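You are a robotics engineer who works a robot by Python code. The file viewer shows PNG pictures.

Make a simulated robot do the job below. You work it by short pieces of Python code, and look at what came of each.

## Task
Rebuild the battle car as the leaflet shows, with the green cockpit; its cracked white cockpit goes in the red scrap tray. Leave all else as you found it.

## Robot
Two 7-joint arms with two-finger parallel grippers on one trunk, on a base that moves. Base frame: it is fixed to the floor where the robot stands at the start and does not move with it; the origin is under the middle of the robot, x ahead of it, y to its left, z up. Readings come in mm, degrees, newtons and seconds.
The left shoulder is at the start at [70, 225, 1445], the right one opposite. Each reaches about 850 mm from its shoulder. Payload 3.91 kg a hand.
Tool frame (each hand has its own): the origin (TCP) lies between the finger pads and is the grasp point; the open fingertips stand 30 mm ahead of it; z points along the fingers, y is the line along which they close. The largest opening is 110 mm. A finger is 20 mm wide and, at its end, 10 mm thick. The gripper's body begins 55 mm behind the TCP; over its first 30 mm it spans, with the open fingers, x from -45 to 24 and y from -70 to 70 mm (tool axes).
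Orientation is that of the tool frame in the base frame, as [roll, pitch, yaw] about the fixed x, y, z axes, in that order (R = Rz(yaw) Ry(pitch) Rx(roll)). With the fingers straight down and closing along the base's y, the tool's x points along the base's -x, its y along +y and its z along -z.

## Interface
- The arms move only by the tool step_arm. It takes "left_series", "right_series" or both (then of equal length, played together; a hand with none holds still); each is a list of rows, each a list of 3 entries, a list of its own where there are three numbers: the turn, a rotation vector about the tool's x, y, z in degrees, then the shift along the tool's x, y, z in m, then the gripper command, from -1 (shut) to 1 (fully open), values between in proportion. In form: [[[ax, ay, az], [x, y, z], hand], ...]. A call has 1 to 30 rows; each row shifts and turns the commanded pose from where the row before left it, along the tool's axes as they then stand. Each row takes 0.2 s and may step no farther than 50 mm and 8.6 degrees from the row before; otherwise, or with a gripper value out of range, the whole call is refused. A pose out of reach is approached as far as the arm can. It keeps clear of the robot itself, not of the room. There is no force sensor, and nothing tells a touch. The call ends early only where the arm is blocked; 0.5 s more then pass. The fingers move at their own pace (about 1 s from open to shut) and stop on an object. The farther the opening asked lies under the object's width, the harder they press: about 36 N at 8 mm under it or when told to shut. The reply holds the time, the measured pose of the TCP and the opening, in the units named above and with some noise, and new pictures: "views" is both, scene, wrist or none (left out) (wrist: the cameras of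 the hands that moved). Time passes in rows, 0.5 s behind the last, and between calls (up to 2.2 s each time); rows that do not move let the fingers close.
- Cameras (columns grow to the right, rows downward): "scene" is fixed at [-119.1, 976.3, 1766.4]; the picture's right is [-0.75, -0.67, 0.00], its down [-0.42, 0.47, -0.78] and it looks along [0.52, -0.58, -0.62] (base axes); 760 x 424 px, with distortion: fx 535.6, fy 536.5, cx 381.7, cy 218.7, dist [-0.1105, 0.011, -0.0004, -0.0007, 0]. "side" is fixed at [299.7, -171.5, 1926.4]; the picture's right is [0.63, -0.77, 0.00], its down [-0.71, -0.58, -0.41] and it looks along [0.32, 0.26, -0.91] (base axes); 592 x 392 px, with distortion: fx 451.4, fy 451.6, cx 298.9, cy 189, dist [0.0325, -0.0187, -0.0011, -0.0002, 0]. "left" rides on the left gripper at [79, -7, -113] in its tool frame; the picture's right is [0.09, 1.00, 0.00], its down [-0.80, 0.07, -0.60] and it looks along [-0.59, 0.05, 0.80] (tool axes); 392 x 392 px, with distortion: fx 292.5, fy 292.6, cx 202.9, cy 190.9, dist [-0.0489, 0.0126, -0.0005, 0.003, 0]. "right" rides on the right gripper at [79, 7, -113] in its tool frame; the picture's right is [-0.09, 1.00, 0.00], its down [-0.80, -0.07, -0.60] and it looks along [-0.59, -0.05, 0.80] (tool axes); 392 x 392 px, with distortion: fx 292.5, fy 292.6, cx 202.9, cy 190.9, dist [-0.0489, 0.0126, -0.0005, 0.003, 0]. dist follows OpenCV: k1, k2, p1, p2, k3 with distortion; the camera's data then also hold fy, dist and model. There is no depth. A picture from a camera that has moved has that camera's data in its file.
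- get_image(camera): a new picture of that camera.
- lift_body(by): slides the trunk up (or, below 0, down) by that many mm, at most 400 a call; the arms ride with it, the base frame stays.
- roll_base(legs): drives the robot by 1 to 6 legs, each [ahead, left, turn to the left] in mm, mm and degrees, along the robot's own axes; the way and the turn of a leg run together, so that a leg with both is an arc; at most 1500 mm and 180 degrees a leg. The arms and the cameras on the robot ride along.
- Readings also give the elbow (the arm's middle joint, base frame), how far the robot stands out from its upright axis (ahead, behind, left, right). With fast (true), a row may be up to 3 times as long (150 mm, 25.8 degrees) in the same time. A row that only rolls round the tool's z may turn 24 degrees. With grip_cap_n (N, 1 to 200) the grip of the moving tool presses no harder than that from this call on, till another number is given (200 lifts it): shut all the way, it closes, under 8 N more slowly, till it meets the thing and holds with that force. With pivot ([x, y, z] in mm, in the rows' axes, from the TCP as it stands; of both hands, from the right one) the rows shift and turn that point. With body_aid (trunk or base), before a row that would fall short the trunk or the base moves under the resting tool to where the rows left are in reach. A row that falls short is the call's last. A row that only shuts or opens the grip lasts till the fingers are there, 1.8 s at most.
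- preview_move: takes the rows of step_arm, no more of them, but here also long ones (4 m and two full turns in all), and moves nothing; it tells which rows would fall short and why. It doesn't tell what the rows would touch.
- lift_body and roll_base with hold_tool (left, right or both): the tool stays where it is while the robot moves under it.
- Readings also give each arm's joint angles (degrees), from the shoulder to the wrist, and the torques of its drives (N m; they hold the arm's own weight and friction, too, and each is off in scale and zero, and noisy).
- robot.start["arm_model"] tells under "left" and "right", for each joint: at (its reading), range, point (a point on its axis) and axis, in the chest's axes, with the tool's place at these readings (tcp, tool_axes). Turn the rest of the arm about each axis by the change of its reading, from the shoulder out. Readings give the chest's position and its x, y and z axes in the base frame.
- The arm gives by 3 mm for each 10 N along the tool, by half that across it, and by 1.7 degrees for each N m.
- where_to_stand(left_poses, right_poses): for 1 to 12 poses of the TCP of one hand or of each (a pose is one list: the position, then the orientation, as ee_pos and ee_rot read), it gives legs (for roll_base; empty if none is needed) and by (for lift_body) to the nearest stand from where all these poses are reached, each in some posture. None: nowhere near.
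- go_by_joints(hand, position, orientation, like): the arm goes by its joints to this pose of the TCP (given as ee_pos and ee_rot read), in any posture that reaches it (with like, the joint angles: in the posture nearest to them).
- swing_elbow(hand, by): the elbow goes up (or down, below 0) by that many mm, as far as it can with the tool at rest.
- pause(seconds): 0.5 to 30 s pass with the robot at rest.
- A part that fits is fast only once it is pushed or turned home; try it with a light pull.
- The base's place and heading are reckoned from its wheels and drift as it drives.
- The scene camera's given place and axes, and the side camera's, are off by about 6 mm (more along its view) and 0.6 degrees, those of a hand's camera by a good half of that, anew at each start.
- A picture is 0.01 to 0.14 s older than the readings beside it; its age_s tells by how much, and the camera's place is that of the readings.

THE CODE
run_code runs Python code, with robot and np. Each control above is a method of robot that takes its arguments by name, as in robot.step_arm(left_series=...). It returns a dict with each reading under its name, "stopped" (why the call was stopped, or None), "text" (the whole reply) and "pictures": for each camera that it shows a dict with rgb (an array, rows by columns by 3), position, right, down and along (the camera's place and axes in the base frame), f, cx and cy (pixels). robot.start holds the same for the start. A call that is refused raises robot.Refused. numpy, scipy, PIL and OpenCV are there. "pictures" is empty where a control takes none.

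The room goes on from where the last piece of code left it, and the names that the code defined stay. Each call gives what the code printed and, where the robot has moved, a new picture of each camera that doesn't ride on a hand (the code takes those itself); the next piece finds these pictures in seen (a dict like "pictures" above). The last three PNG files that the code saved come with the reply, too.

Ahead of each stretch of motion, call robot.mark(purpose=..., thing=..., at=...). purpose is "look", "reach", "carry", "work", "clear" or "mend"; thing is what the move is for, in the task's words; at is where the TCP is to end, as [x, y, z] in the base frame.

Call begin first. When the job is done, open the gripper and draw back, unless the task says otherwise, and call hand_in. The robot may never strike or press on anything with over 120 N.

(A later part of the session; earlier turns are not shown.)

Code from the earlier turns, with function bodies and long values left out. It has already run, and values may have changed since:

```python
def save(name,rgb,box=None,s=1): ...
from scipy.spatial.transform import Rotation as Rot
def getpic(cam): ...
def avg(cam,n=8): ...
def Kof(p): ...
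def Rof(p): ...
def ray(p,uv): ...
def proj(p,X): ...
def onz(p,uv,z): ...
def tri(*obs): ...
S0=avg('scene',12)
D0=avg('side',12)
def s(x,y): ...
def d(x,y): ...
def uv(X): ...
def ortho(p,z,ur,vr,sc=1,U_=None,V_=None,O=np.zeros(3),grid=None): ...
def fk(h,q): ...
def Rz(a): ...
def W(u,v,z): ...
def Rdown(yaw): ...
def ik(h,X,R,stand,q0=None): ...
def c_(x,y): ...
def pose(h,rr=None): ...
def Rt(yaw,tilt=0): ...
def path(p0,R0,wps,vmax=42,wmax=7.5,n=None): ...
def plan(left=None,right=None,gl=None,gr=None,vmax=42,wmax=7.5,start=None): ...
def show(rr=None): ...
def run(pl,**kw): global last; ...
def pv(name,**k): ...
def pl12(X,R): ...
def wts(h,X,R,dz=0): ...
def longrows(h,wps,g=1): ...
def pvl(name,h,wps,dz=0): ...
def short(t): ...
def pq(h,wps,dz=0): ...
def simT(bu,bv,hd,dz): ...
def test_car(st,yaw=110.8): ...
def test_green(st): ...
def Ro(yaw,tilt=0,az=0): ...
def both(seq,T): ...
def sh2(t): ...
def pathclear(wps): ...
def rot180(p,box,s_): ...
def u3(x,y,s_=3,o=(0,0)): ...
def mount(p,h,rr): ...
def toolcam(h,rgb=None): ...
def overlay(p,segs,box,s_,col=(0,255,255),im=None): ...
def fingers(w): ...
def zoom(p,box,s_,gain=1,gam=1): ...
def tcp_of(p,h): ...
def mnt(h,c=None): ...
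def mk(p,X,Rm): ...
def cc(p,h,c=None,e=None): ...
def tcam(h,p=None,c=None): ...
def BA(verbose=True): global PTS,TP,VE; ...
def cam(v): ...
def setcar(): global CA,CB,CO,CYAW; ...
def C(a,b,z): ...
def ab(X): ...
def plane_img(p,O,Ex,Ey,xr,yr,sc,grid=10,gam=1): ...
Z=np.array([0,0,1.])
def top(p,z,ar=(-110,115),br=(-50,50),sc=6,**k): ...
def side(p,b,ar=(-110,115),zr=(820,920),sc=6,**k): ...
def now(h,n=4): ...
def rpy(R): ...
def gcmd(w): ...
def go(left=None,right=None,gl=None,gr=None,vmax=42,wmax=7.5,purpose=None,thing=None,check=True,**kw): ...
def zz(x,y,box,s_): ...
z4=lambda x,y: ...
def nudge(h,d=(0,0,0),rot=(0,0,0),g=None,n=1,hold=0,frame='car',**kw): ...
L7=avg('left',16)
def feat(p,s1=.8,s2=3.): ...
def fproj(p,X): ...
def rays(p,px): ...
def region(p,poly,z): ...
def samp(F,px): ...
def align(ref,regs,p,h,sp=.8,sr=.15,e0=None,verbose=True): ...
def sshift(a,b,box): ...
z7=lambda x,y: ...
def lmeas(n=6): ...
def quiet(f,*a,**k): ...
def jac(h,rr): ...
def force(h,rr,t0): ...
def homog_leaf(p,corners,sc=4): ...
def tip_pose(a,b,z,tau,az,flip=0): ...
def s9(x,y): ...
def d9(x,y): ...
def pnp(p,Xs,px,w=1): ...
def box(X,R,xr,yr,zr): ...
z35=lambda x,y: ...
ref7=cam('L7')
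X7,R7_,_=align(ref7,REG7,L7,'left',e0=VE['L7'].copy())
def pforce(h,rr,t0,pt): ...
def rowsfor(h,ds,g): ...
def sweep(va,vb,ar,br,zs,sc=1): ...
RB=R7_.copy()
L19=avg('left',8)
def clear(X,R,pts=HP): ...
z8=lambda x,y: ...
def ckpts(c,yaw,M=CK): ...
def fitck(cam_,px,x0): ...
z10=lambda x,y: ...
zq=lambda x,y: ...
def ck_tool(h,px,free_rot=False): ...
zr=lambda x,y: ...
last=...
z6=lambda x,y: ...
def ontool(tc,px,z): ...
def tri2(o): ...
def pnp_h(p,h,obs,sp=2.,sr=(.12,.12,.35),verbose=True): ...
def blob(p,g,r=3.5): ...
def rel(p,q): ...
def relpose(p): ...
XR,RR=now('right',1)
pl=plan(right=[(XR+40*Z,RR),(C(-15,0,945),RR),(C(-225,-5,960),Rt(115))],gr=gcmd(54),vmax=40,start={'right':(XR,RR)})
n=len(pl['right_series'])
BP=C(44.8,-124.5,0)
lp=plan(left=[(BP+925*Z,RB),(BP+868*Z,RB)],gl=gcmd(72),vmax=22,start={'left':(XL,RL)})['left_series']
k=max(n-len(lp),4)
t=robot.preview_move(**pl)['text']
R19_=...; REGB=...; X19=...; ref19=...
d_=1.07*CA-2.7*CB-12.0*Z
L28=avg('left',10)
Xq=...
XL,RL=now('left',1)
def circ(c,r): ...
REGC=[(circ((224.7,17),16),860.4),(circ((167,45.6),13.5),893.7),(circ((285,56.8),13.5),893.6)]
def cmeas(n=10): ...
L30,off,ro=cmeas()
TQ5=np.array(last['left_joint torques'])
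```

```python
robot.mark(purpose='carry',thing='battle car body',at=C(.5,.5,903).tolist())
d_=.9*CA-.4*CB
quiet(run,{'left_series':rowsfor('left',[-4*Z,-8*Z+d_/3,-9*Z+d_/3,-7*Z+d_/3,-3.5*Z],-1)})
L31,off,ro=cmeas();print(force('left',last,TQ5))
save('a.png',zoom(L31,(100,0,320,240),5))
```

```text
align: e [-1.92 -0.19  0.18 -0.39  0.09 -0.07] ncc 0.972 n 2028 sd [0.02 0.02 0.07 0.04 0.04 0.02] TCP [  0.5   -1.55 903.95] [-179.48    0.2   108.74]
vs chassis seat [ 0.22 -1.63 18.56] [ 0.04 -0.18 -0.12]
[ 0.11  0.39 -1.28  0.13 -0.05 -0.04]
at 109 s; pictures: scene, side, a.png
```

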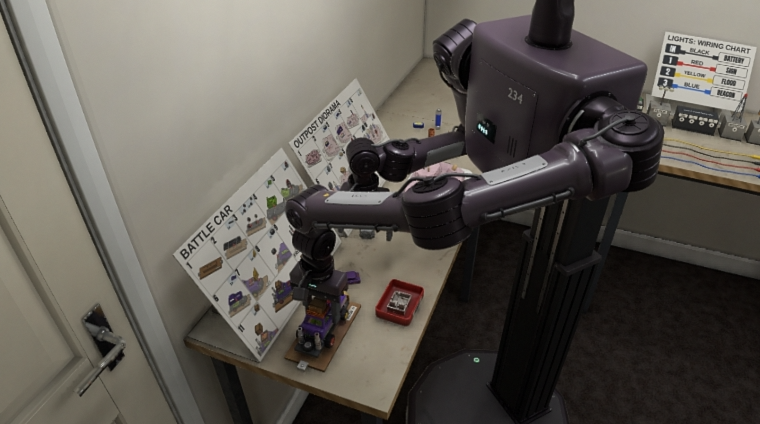

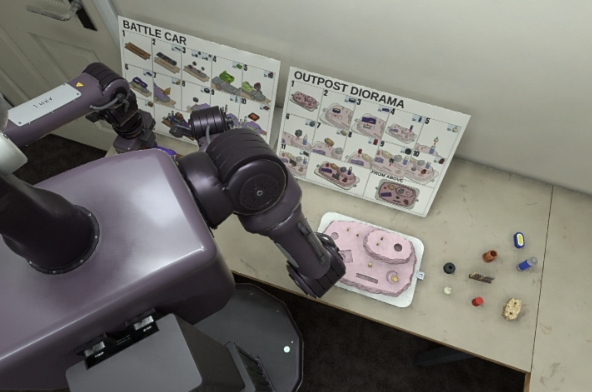

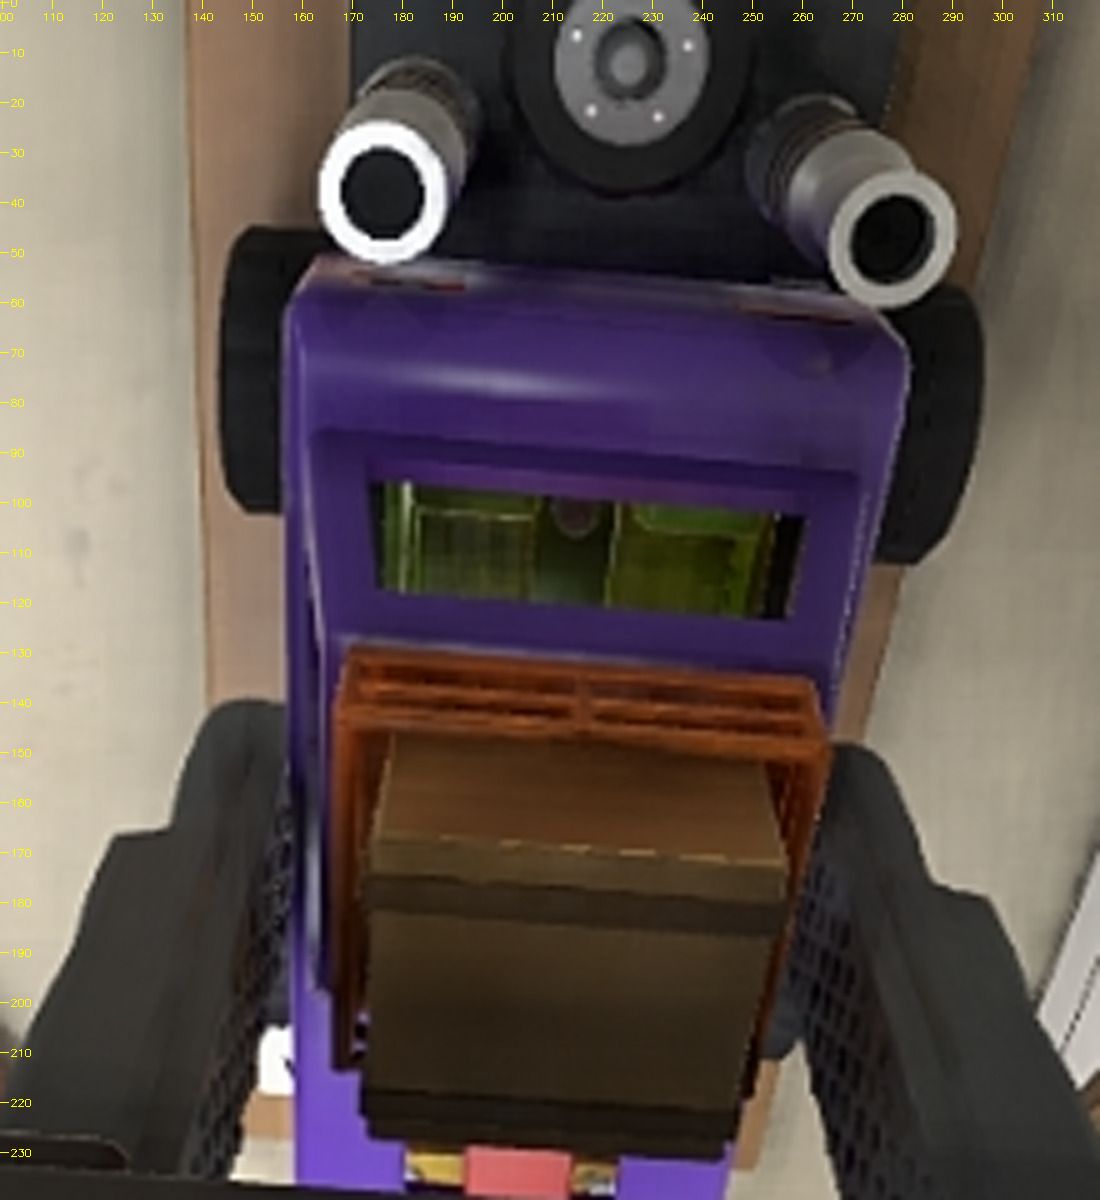

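```python
robot.mark(purpose='carry',thing='battle car body',at=C(.5,.5,895).tolist())
quiet(run,{'left_series':rowsfor('left',[-2*Z+1.5*CB-.2*CA,-4*Z,-3*Z],-1)})
L32,off,ro=cmeas();print(force('left',last,TQ5))
```

```text
align: e [-0.35 -2.01 -0.58 -0.24  0.13 -0.06] ncc 0.979 n 2028 sd [0.02 0.01 0.06 0.04 0.03 0.02] TCP [  0.27   0.08 895.69] [-179.53    0.11  108.75]
vs chassis seat [-0.01  0.01 10.3 ] [-0.02 -0.08 -0.1 ]
[-0.11  2.81 -3.92  0.63 -0.02 -0.06]
at 110 s; pictures: scene, side
```

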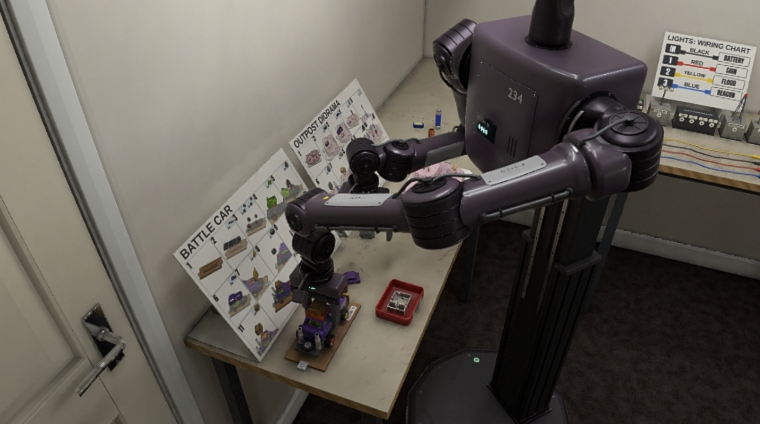

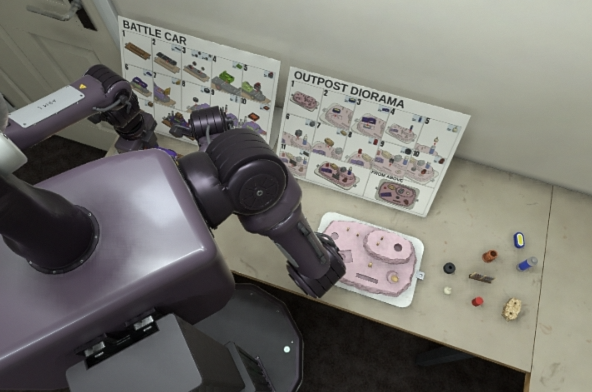

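```python
robot.mark(purpose='work',thing='battle car body, pressed home',at=C(.5,.5,885.4).tolist())
quiet(run,{'left_series':rowsfor('left',[-3*Z]*4+[-2*Z],-1)})
L33,off,ro=cmeas();print(force('left',last,TQ5))
if off[2]<3.5 and np.abs(off[:2]).max()<1:
    quiet(run,{'left_series':rowsfor('left',[-2.5*Z]*3,-1)})
    L34,off,ro=cmeas();print(force('left',last,TQ5))
    save('a.png',np.hstack([zoom(L7,(120,0,320,240),3.5),zoom(L34,(120,0,320,240),3.5)]))
```

```text
align: e [-0.99 -1.25  0.11 -0.35  0.16 -0.29] ncc 0.987 n 2028 sd [0.02 0.01 0.05 0.03 0.03 0.02] TCP [ -0.03  -0.29 885.02] [-179.27    0.33  108.52]
vs chassis seat [-0.31 -0.36 -0.37] [ 0.24 -0.3  -0.34]
[  1.43   5.18 -11.98   0.84  -0.    -0.06]
align: e [-1.06 -1.25  0.1  -0.34  0.15 -0.3 ] ncc 0.986 n 2028 sd [0.02 0.01 0.05 0.03 0.03 0.02] TCP [ -0.02  -0.28 885.  ] [-179.27    0.32  108.51]
vs chassis seat [-0.31 -0.36 -0.39] [ 0.25 -0.29 -0.34]
[  1.4    8.03 -31.89   0.73   0.13  -0.06]
at 113 s; pictures: scene, side, a.png
```

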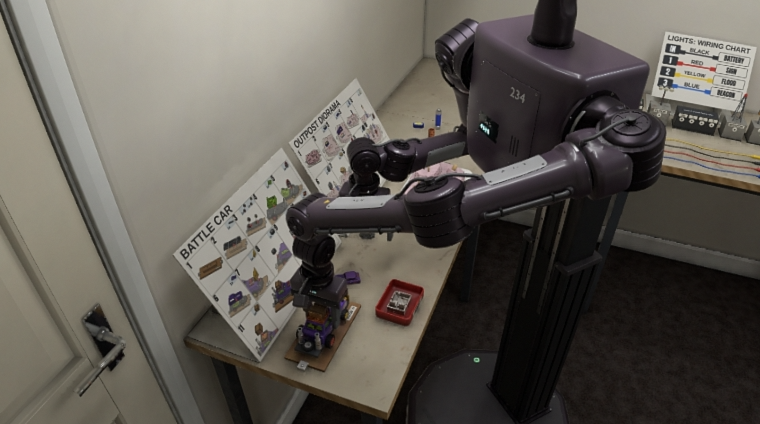

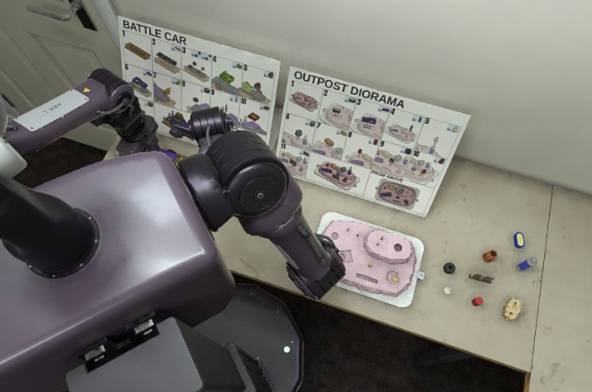

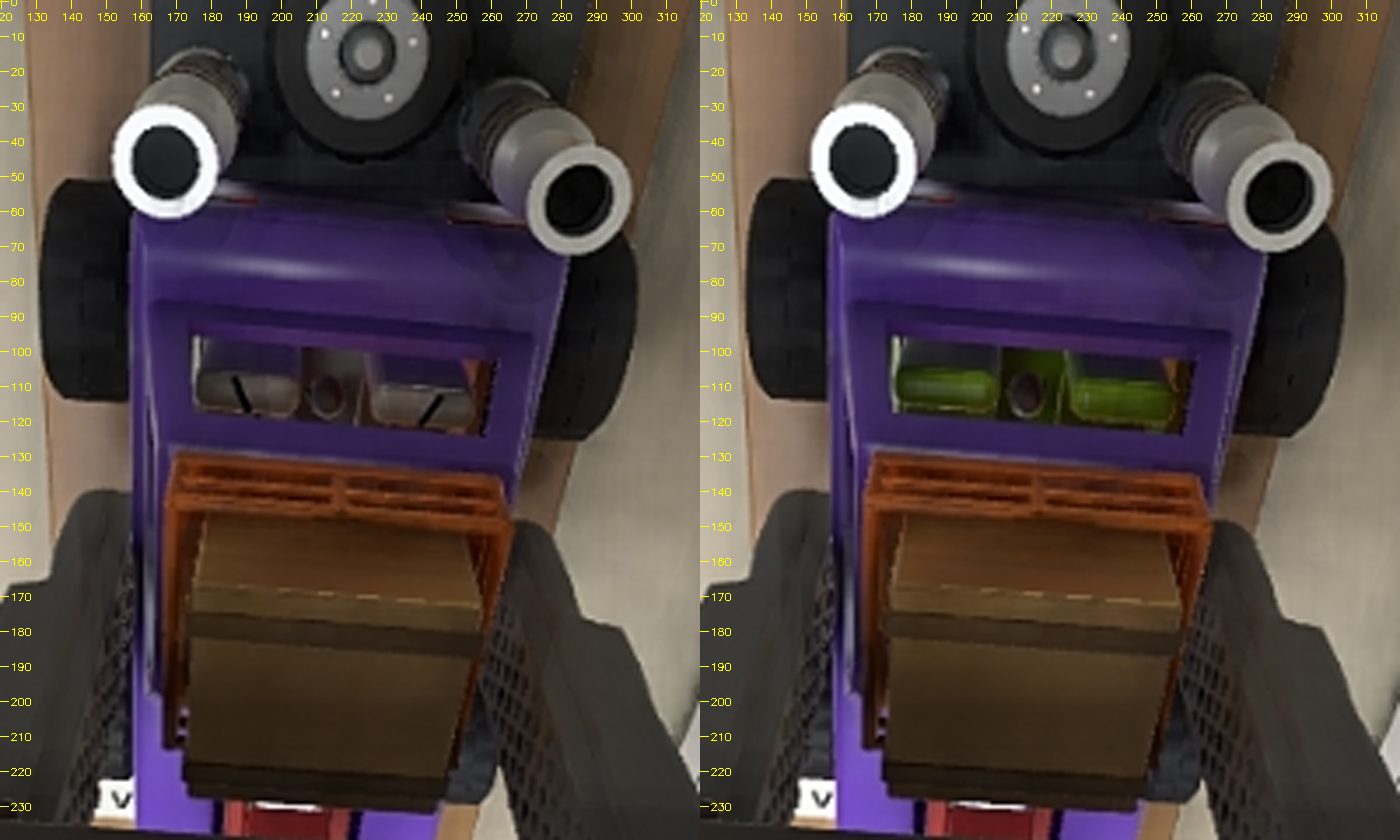

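```python
robot.mark(purpose='work',thing='battle car body, light pull',at=C(.5,.5,888.5).tolist())
S34=avg('scene',10)
quiet(run,{'left_series':rowsfor('left',[4*Z,4*Z,4*Z,3.3*Z],-1)})
L35,off,ro=cmeas();print(force('left',last,TQ5));lmeas()
print('deck shift px',sshift(S34,avg('scene',10),(297,338,321,352)))
```

```text
align: e [-0.24 -1.91 -3.21 -0.51  0.2  -0.36] ncc 0.988 n 2028 sd [0.02 0.01 0.05 0.03 0.03 0.02] TCP [ -0.03  -0.29 885.08] [-179.25    0.37  108.51]
vs chassis seat [-0.31 -0.37 -0.31] [ 0.26 -0.34 -0.34]
[ 0.67  3.71 -2.13  0.85 -0.02 -0.09]
   vs seated: d [ 0.11 -0.23  3.85] rot(a,b,z) [-0.11  0.03  0.05] tq [16.66, -2.2, 6.81, -1.52, 0.03, -0.01, -0.05]
deck shift px [-0.18 -1.15]
at 114 s; pictures: scene, side
```

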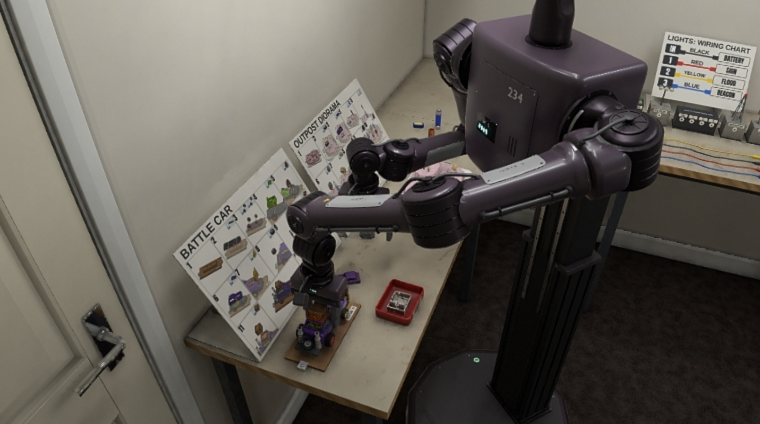

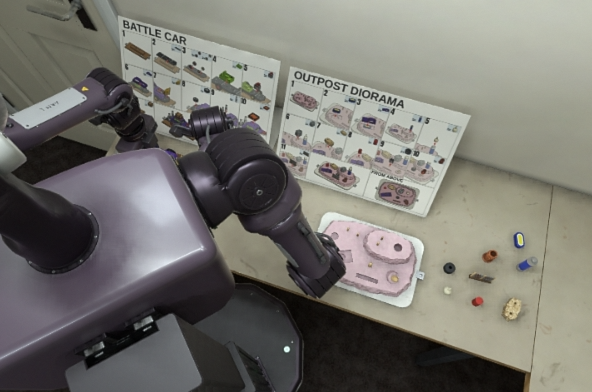

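```python
robot.mark(purpose='work',thing='battle car, back on its board',at=C(.5,.3,885.3).tolist())
quiet(run,{'left_series':rowsfor('left',[-3*Z]*3,-1)})
L36,X36,_=lmeas();print(force('left',last,TQ5))
if abs(X36[2]-X7[2])<.8:
    robot.mark(purpose='clear',thing='battle car',at=C(.5,.3,885.5).tolist())
    quiet(run,{'left_series':rowsfor('left',[2*Z,2*Z],-1)+[[[0,0,0],[0,0,0],gcmd(72)]]})
    print(last['left_width'])
    go(left=[(C(.5,0,925),RB),(C(0,-8,955),RB),(C(5,-45,975),RB)],gl=gcmd(80),vmax=30,purpose='clear',thing='battle car')
    L37=avg('left',12);save('a.png',zoom(L37,(60,0,392,240),4))
    S37=avg('scene',12);save('b.png',np.hstack([zoom(S0,(275,265,375,380),7),zoom(S37,(275,265,375,380),7)]))
    print({n:sshift(S0,S37,b).round(2).tolist() for n,b in dict(deck=(297,338,321,352),crate=(309,303,330,320),wheel=(325,333,338,348),board=(283,350,300,362)).items()})
```

```text
vs seated: d [ 0.39 -0.58 -0.32] rot(a,b,z) [ 0.04 -0.13 -0.08] tq [12.42, -1.62, 4.73, -1.33, 0.46, -0.16, 0.02]
[  0.35   5.06 -13.91   0.78   0.1   -0.03]
72.1
rows 6
t 117.3 stopped None chest [241.0, 77.0, 1353.7]
  left [599.77 271.41 974.2 ] [-179.6, 0.2, 108.8] w 80.1 q [87.1, 0.2, -108.6, 77.5, -71.6, 1.4, 30.2] tq [15.57, -0.07, 8.59, -1.02, -0.09, 0.11, -0.03]
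  right [629.5   37.93 959.3 ] [-179.9, -0.2, 115.1] w 109.9 q [-26.3, 12.5, -8.4, 131.8, 29.1, -105.4, 116.5] tq [2.04, 1.89, 0.98, 8.26, 0.0, 0.04, -0.05]
left car frame [  6.4 -45.3 976. ] err [ 1.4 -0.3  1. ] rot err [-0.06  0.09 -0.04]
{'deck': [-0.3, 0.41], 'crate': [-0.22, 0.48], 'wheel': [-0.37, 0.24], 'board': [0.07, 0.1]}
at 117 s; pictures: scene, side, a.png, b.png
```

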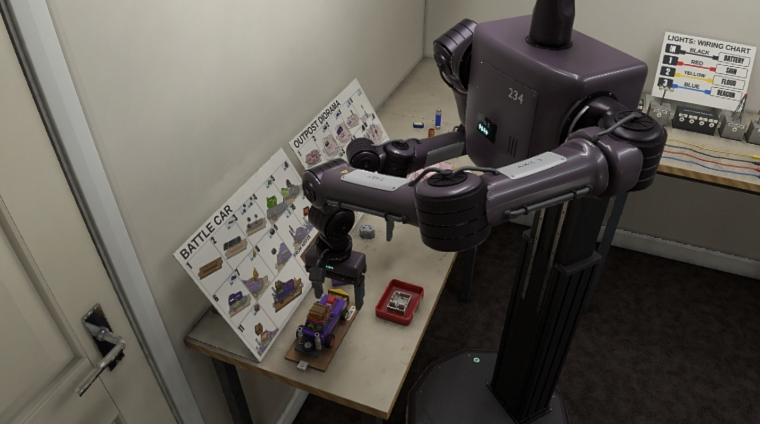

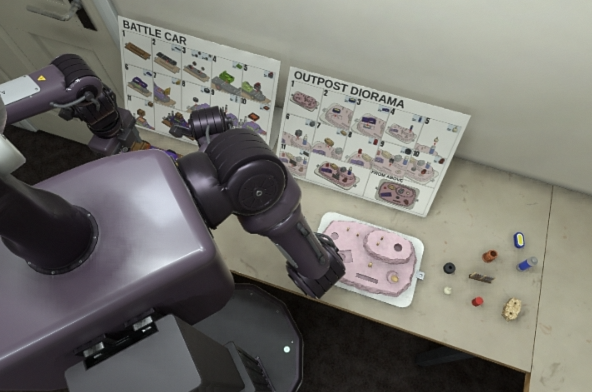

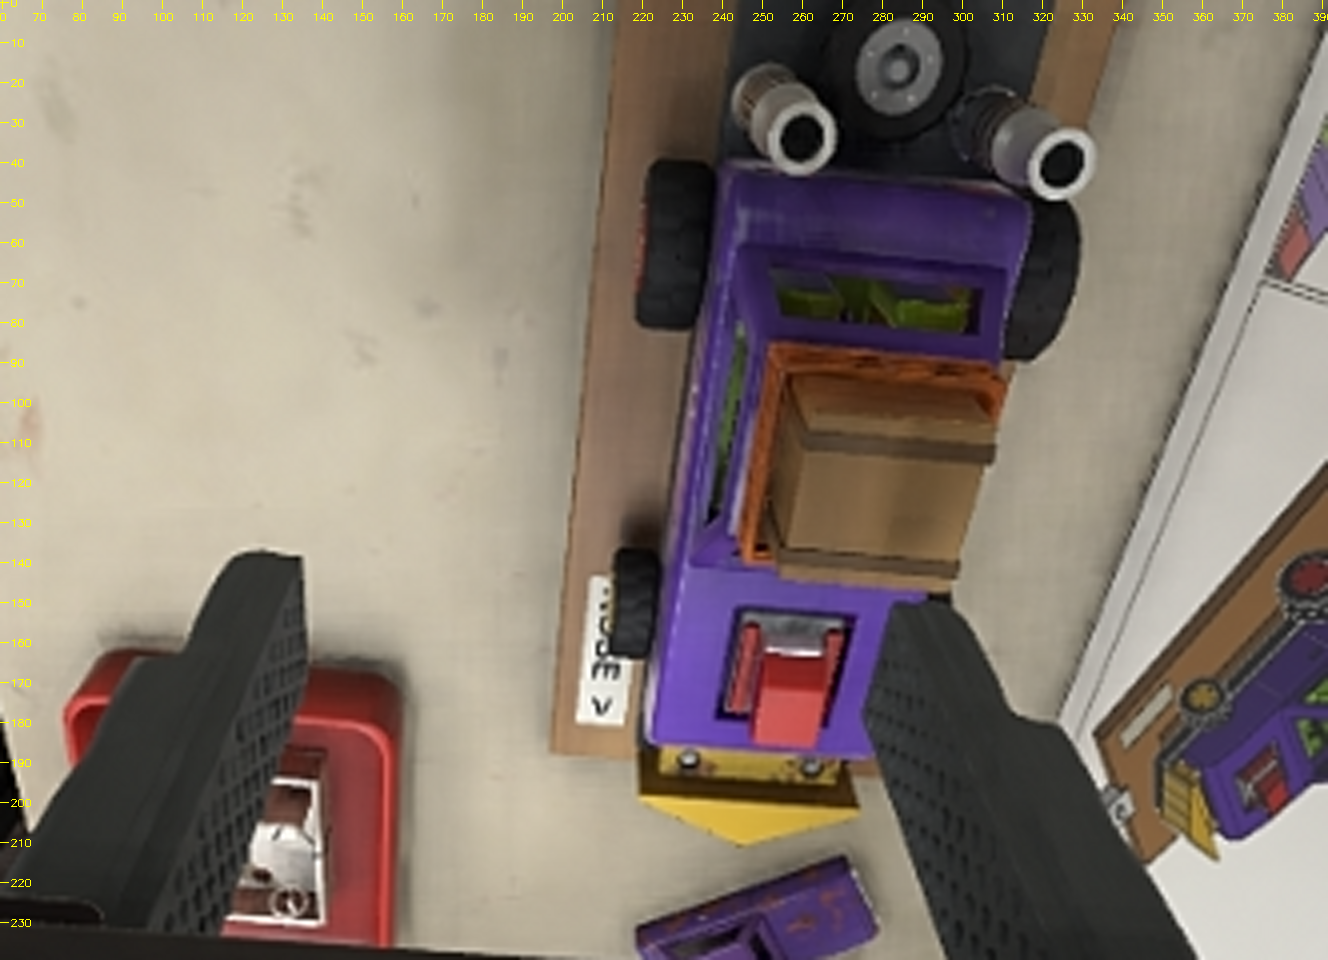

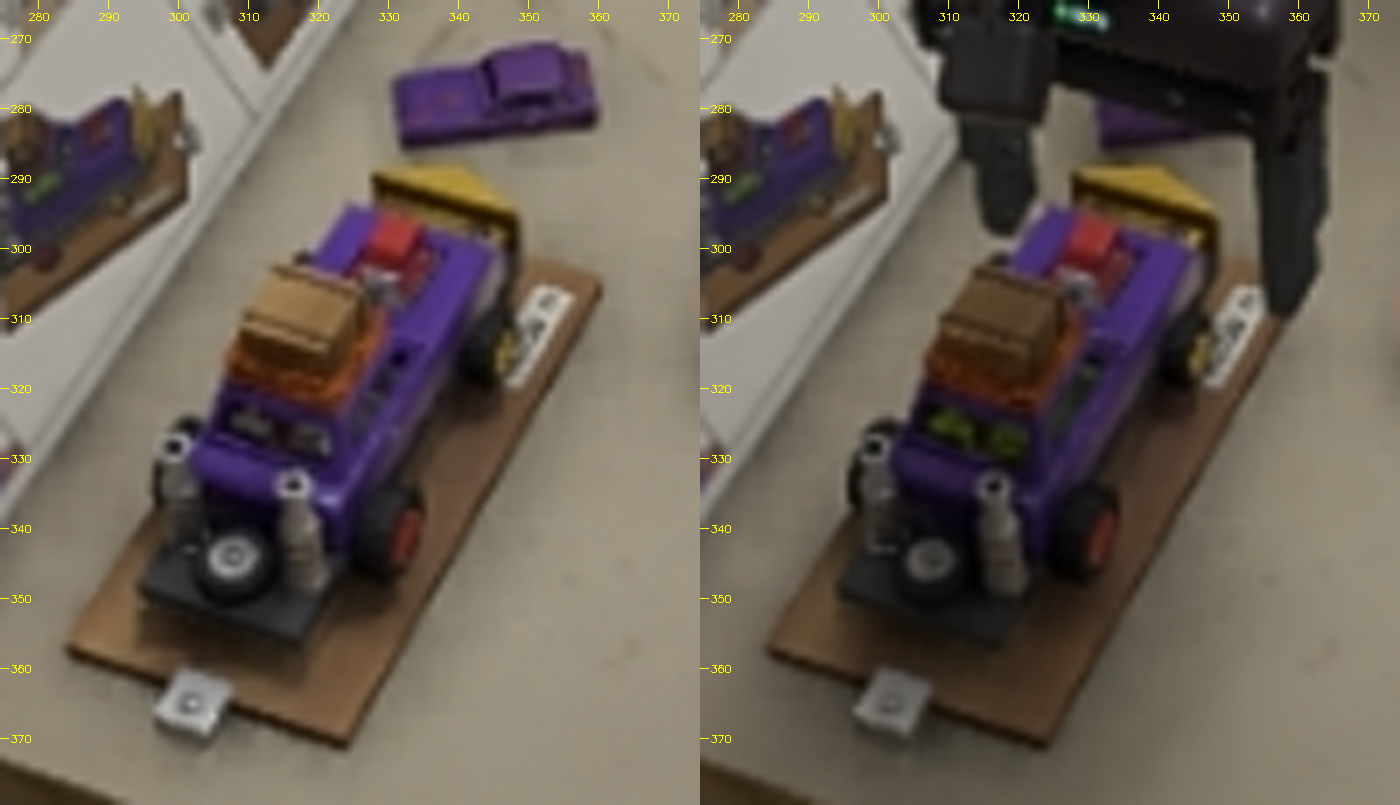

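```python
go(left=[(C(20,-190,990),RB)],gl=1,purpose='clear',thing='battle car')
Sf=avg('scene',12);Df=avg('side',12)
save('a.png',np.hstack([zoom(S0,(165,70,500,400),2.1),zoom(Sf,(165,70,500,400),2.1)]))
save('b.png',np.hstack([zoom(D0,(250,50,560,340),2.3),zoom(Df,(250,50,560,340),2.3)]))
print({n:sshift(S0,Sf,b).round(2).tolist() for n,b in dict(tray=(374,305,385,322),leaf1=(180,225,235,265),leaf2=(300,100,350,140),wreck=(330,272,358,287)).items()})
print({n:sshift(D0,Df,b).round(2).tolist() for n,b in dict(batt=(512,230,526,249),tower=(515,255,538,272),barrel=(481,249,498,263),tyre=(442,261,456,275),fence=(467,270,496,284),rock=(500,296,523,322),red=(470,295,485,307),white=(442,284,453,296),dio=(365,230,425,300)).items()})
save('c.png',zoom(avg('right',8),(0,0,392,250),3))
```

```text
rows 6
t 118.8 stopped None chest [239.7, 77.7, 1357.6]
  left [456.09 290.79 989.5 ] [-179.6, 0.2, 108.8] w 109.8 q [88.9, 25.0, -109.6, 112.6, -72.1, -8.2, 38.6] tq [13.14, 0.26, 8.43, 0.1, -0.08, 0.1, -0.03]
  right [629.54  37.49 958.9 ] [-179.9, -0.2, 115.1] w 109.9 q [-26.4, 12.2, -8.4, 131.4, 29.1, -104.9, 116.3] tq [2.45, 2.22, 0.93, 8.08, -0.05, -0.01, -0.03]
left car frame [  19.09 -190.96  989.66] err [-0.91 -0.96 -0.34] rot err [ 0.01  0.02 -0.15]
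{'tray': [0.48, 0.28], 'leaf1': [-0.02, 0.01], 'leaf2': [-0.02, 0.0], 'wreck': [-0.04, 0.08]}
{'batt': [-0.02, -0.01], 'tower': [-0.0, -0.01], 'barrel': [-0.02, 0.02], 'tyre': [0.01, -0.0], 'fence': [-0.04, 0.02], 'rock': [-0.01, 0.0], 'red': [-0.02, -0.03], 'white': [0.04, 0.04], 'dio': [-0.04, 0.04]}
at 119 s; pictures: scene, side, a.png, b.png, c.png
```

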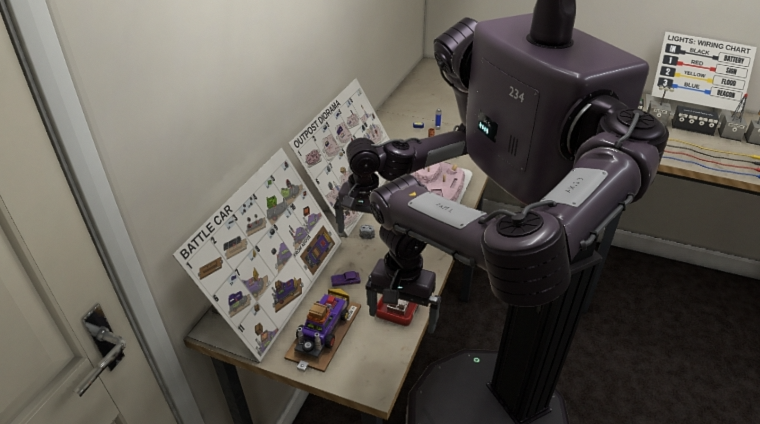

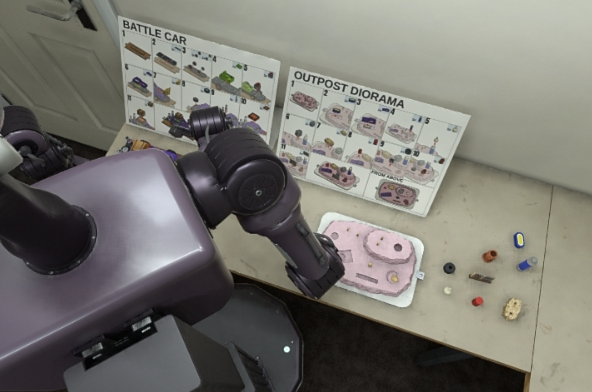

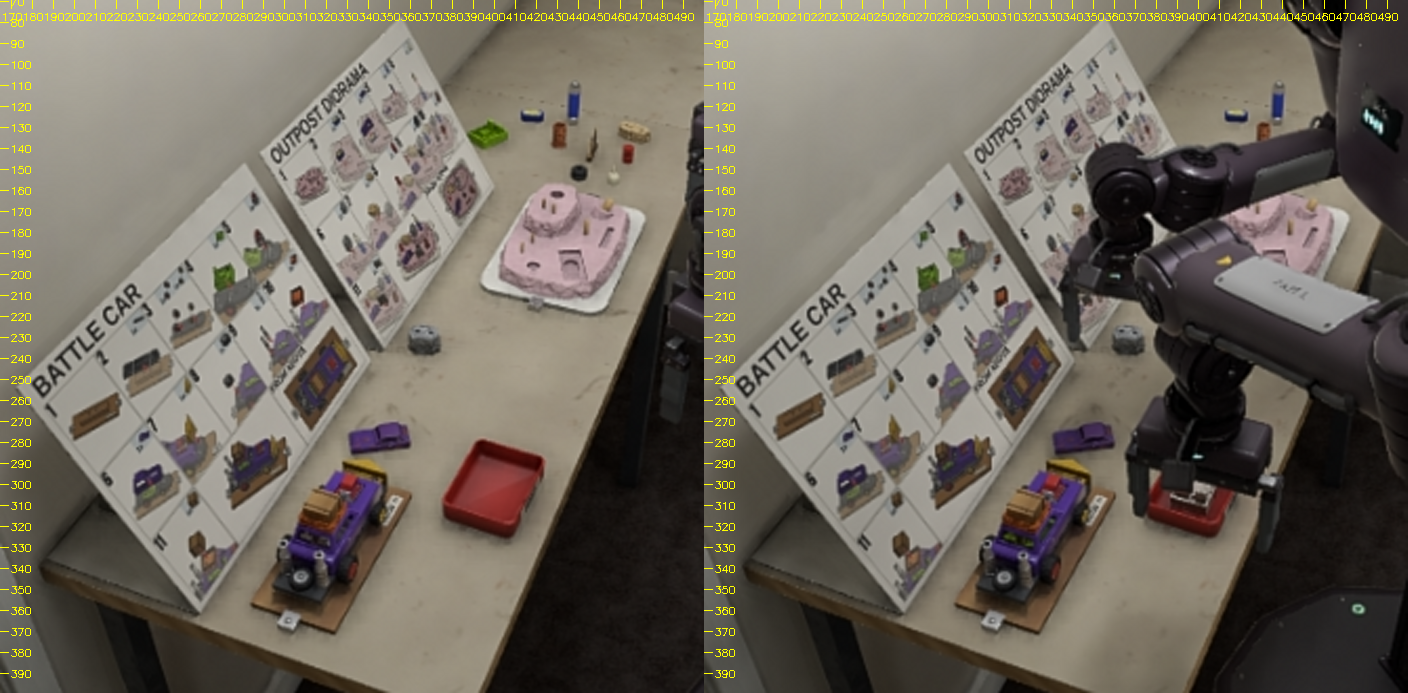

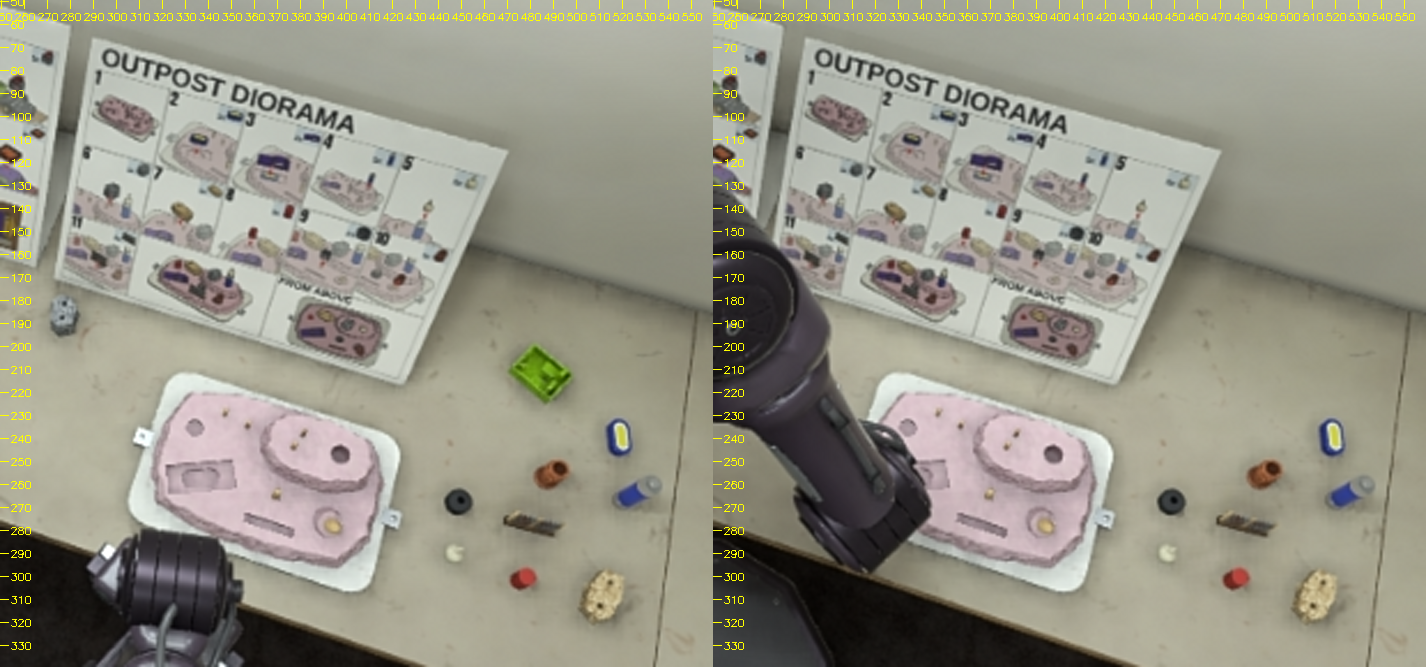

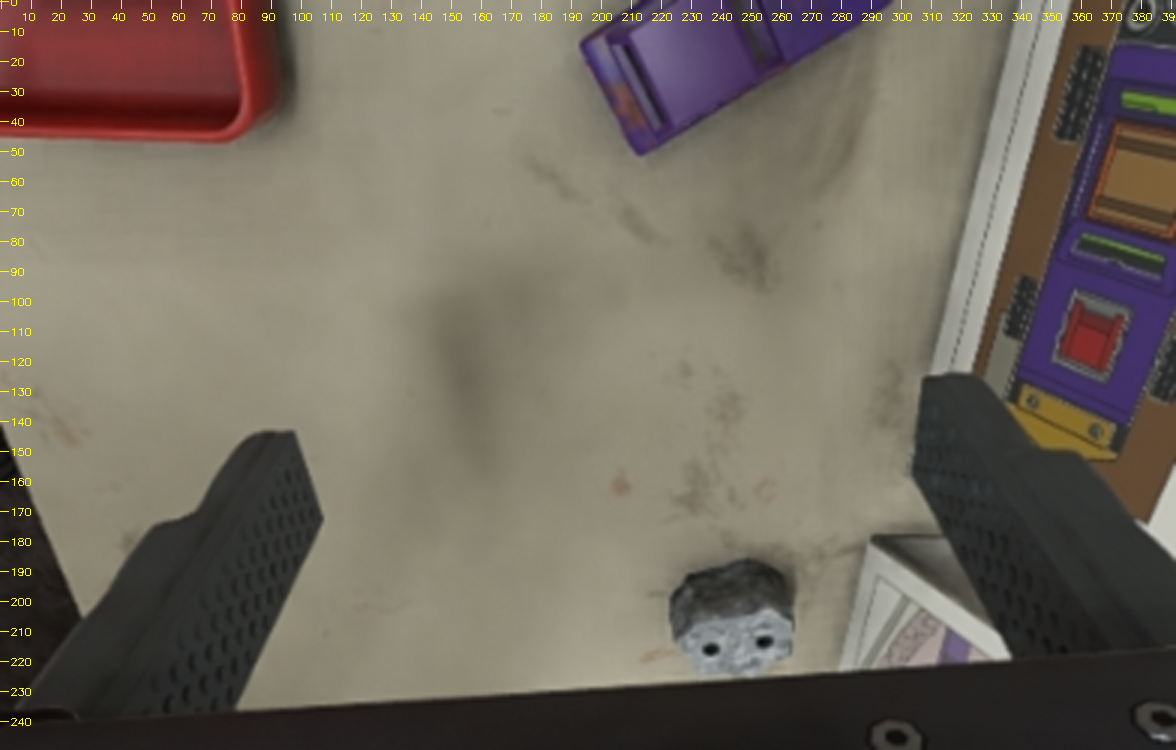

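Request:
hand_in()

```text
Handed in.
```

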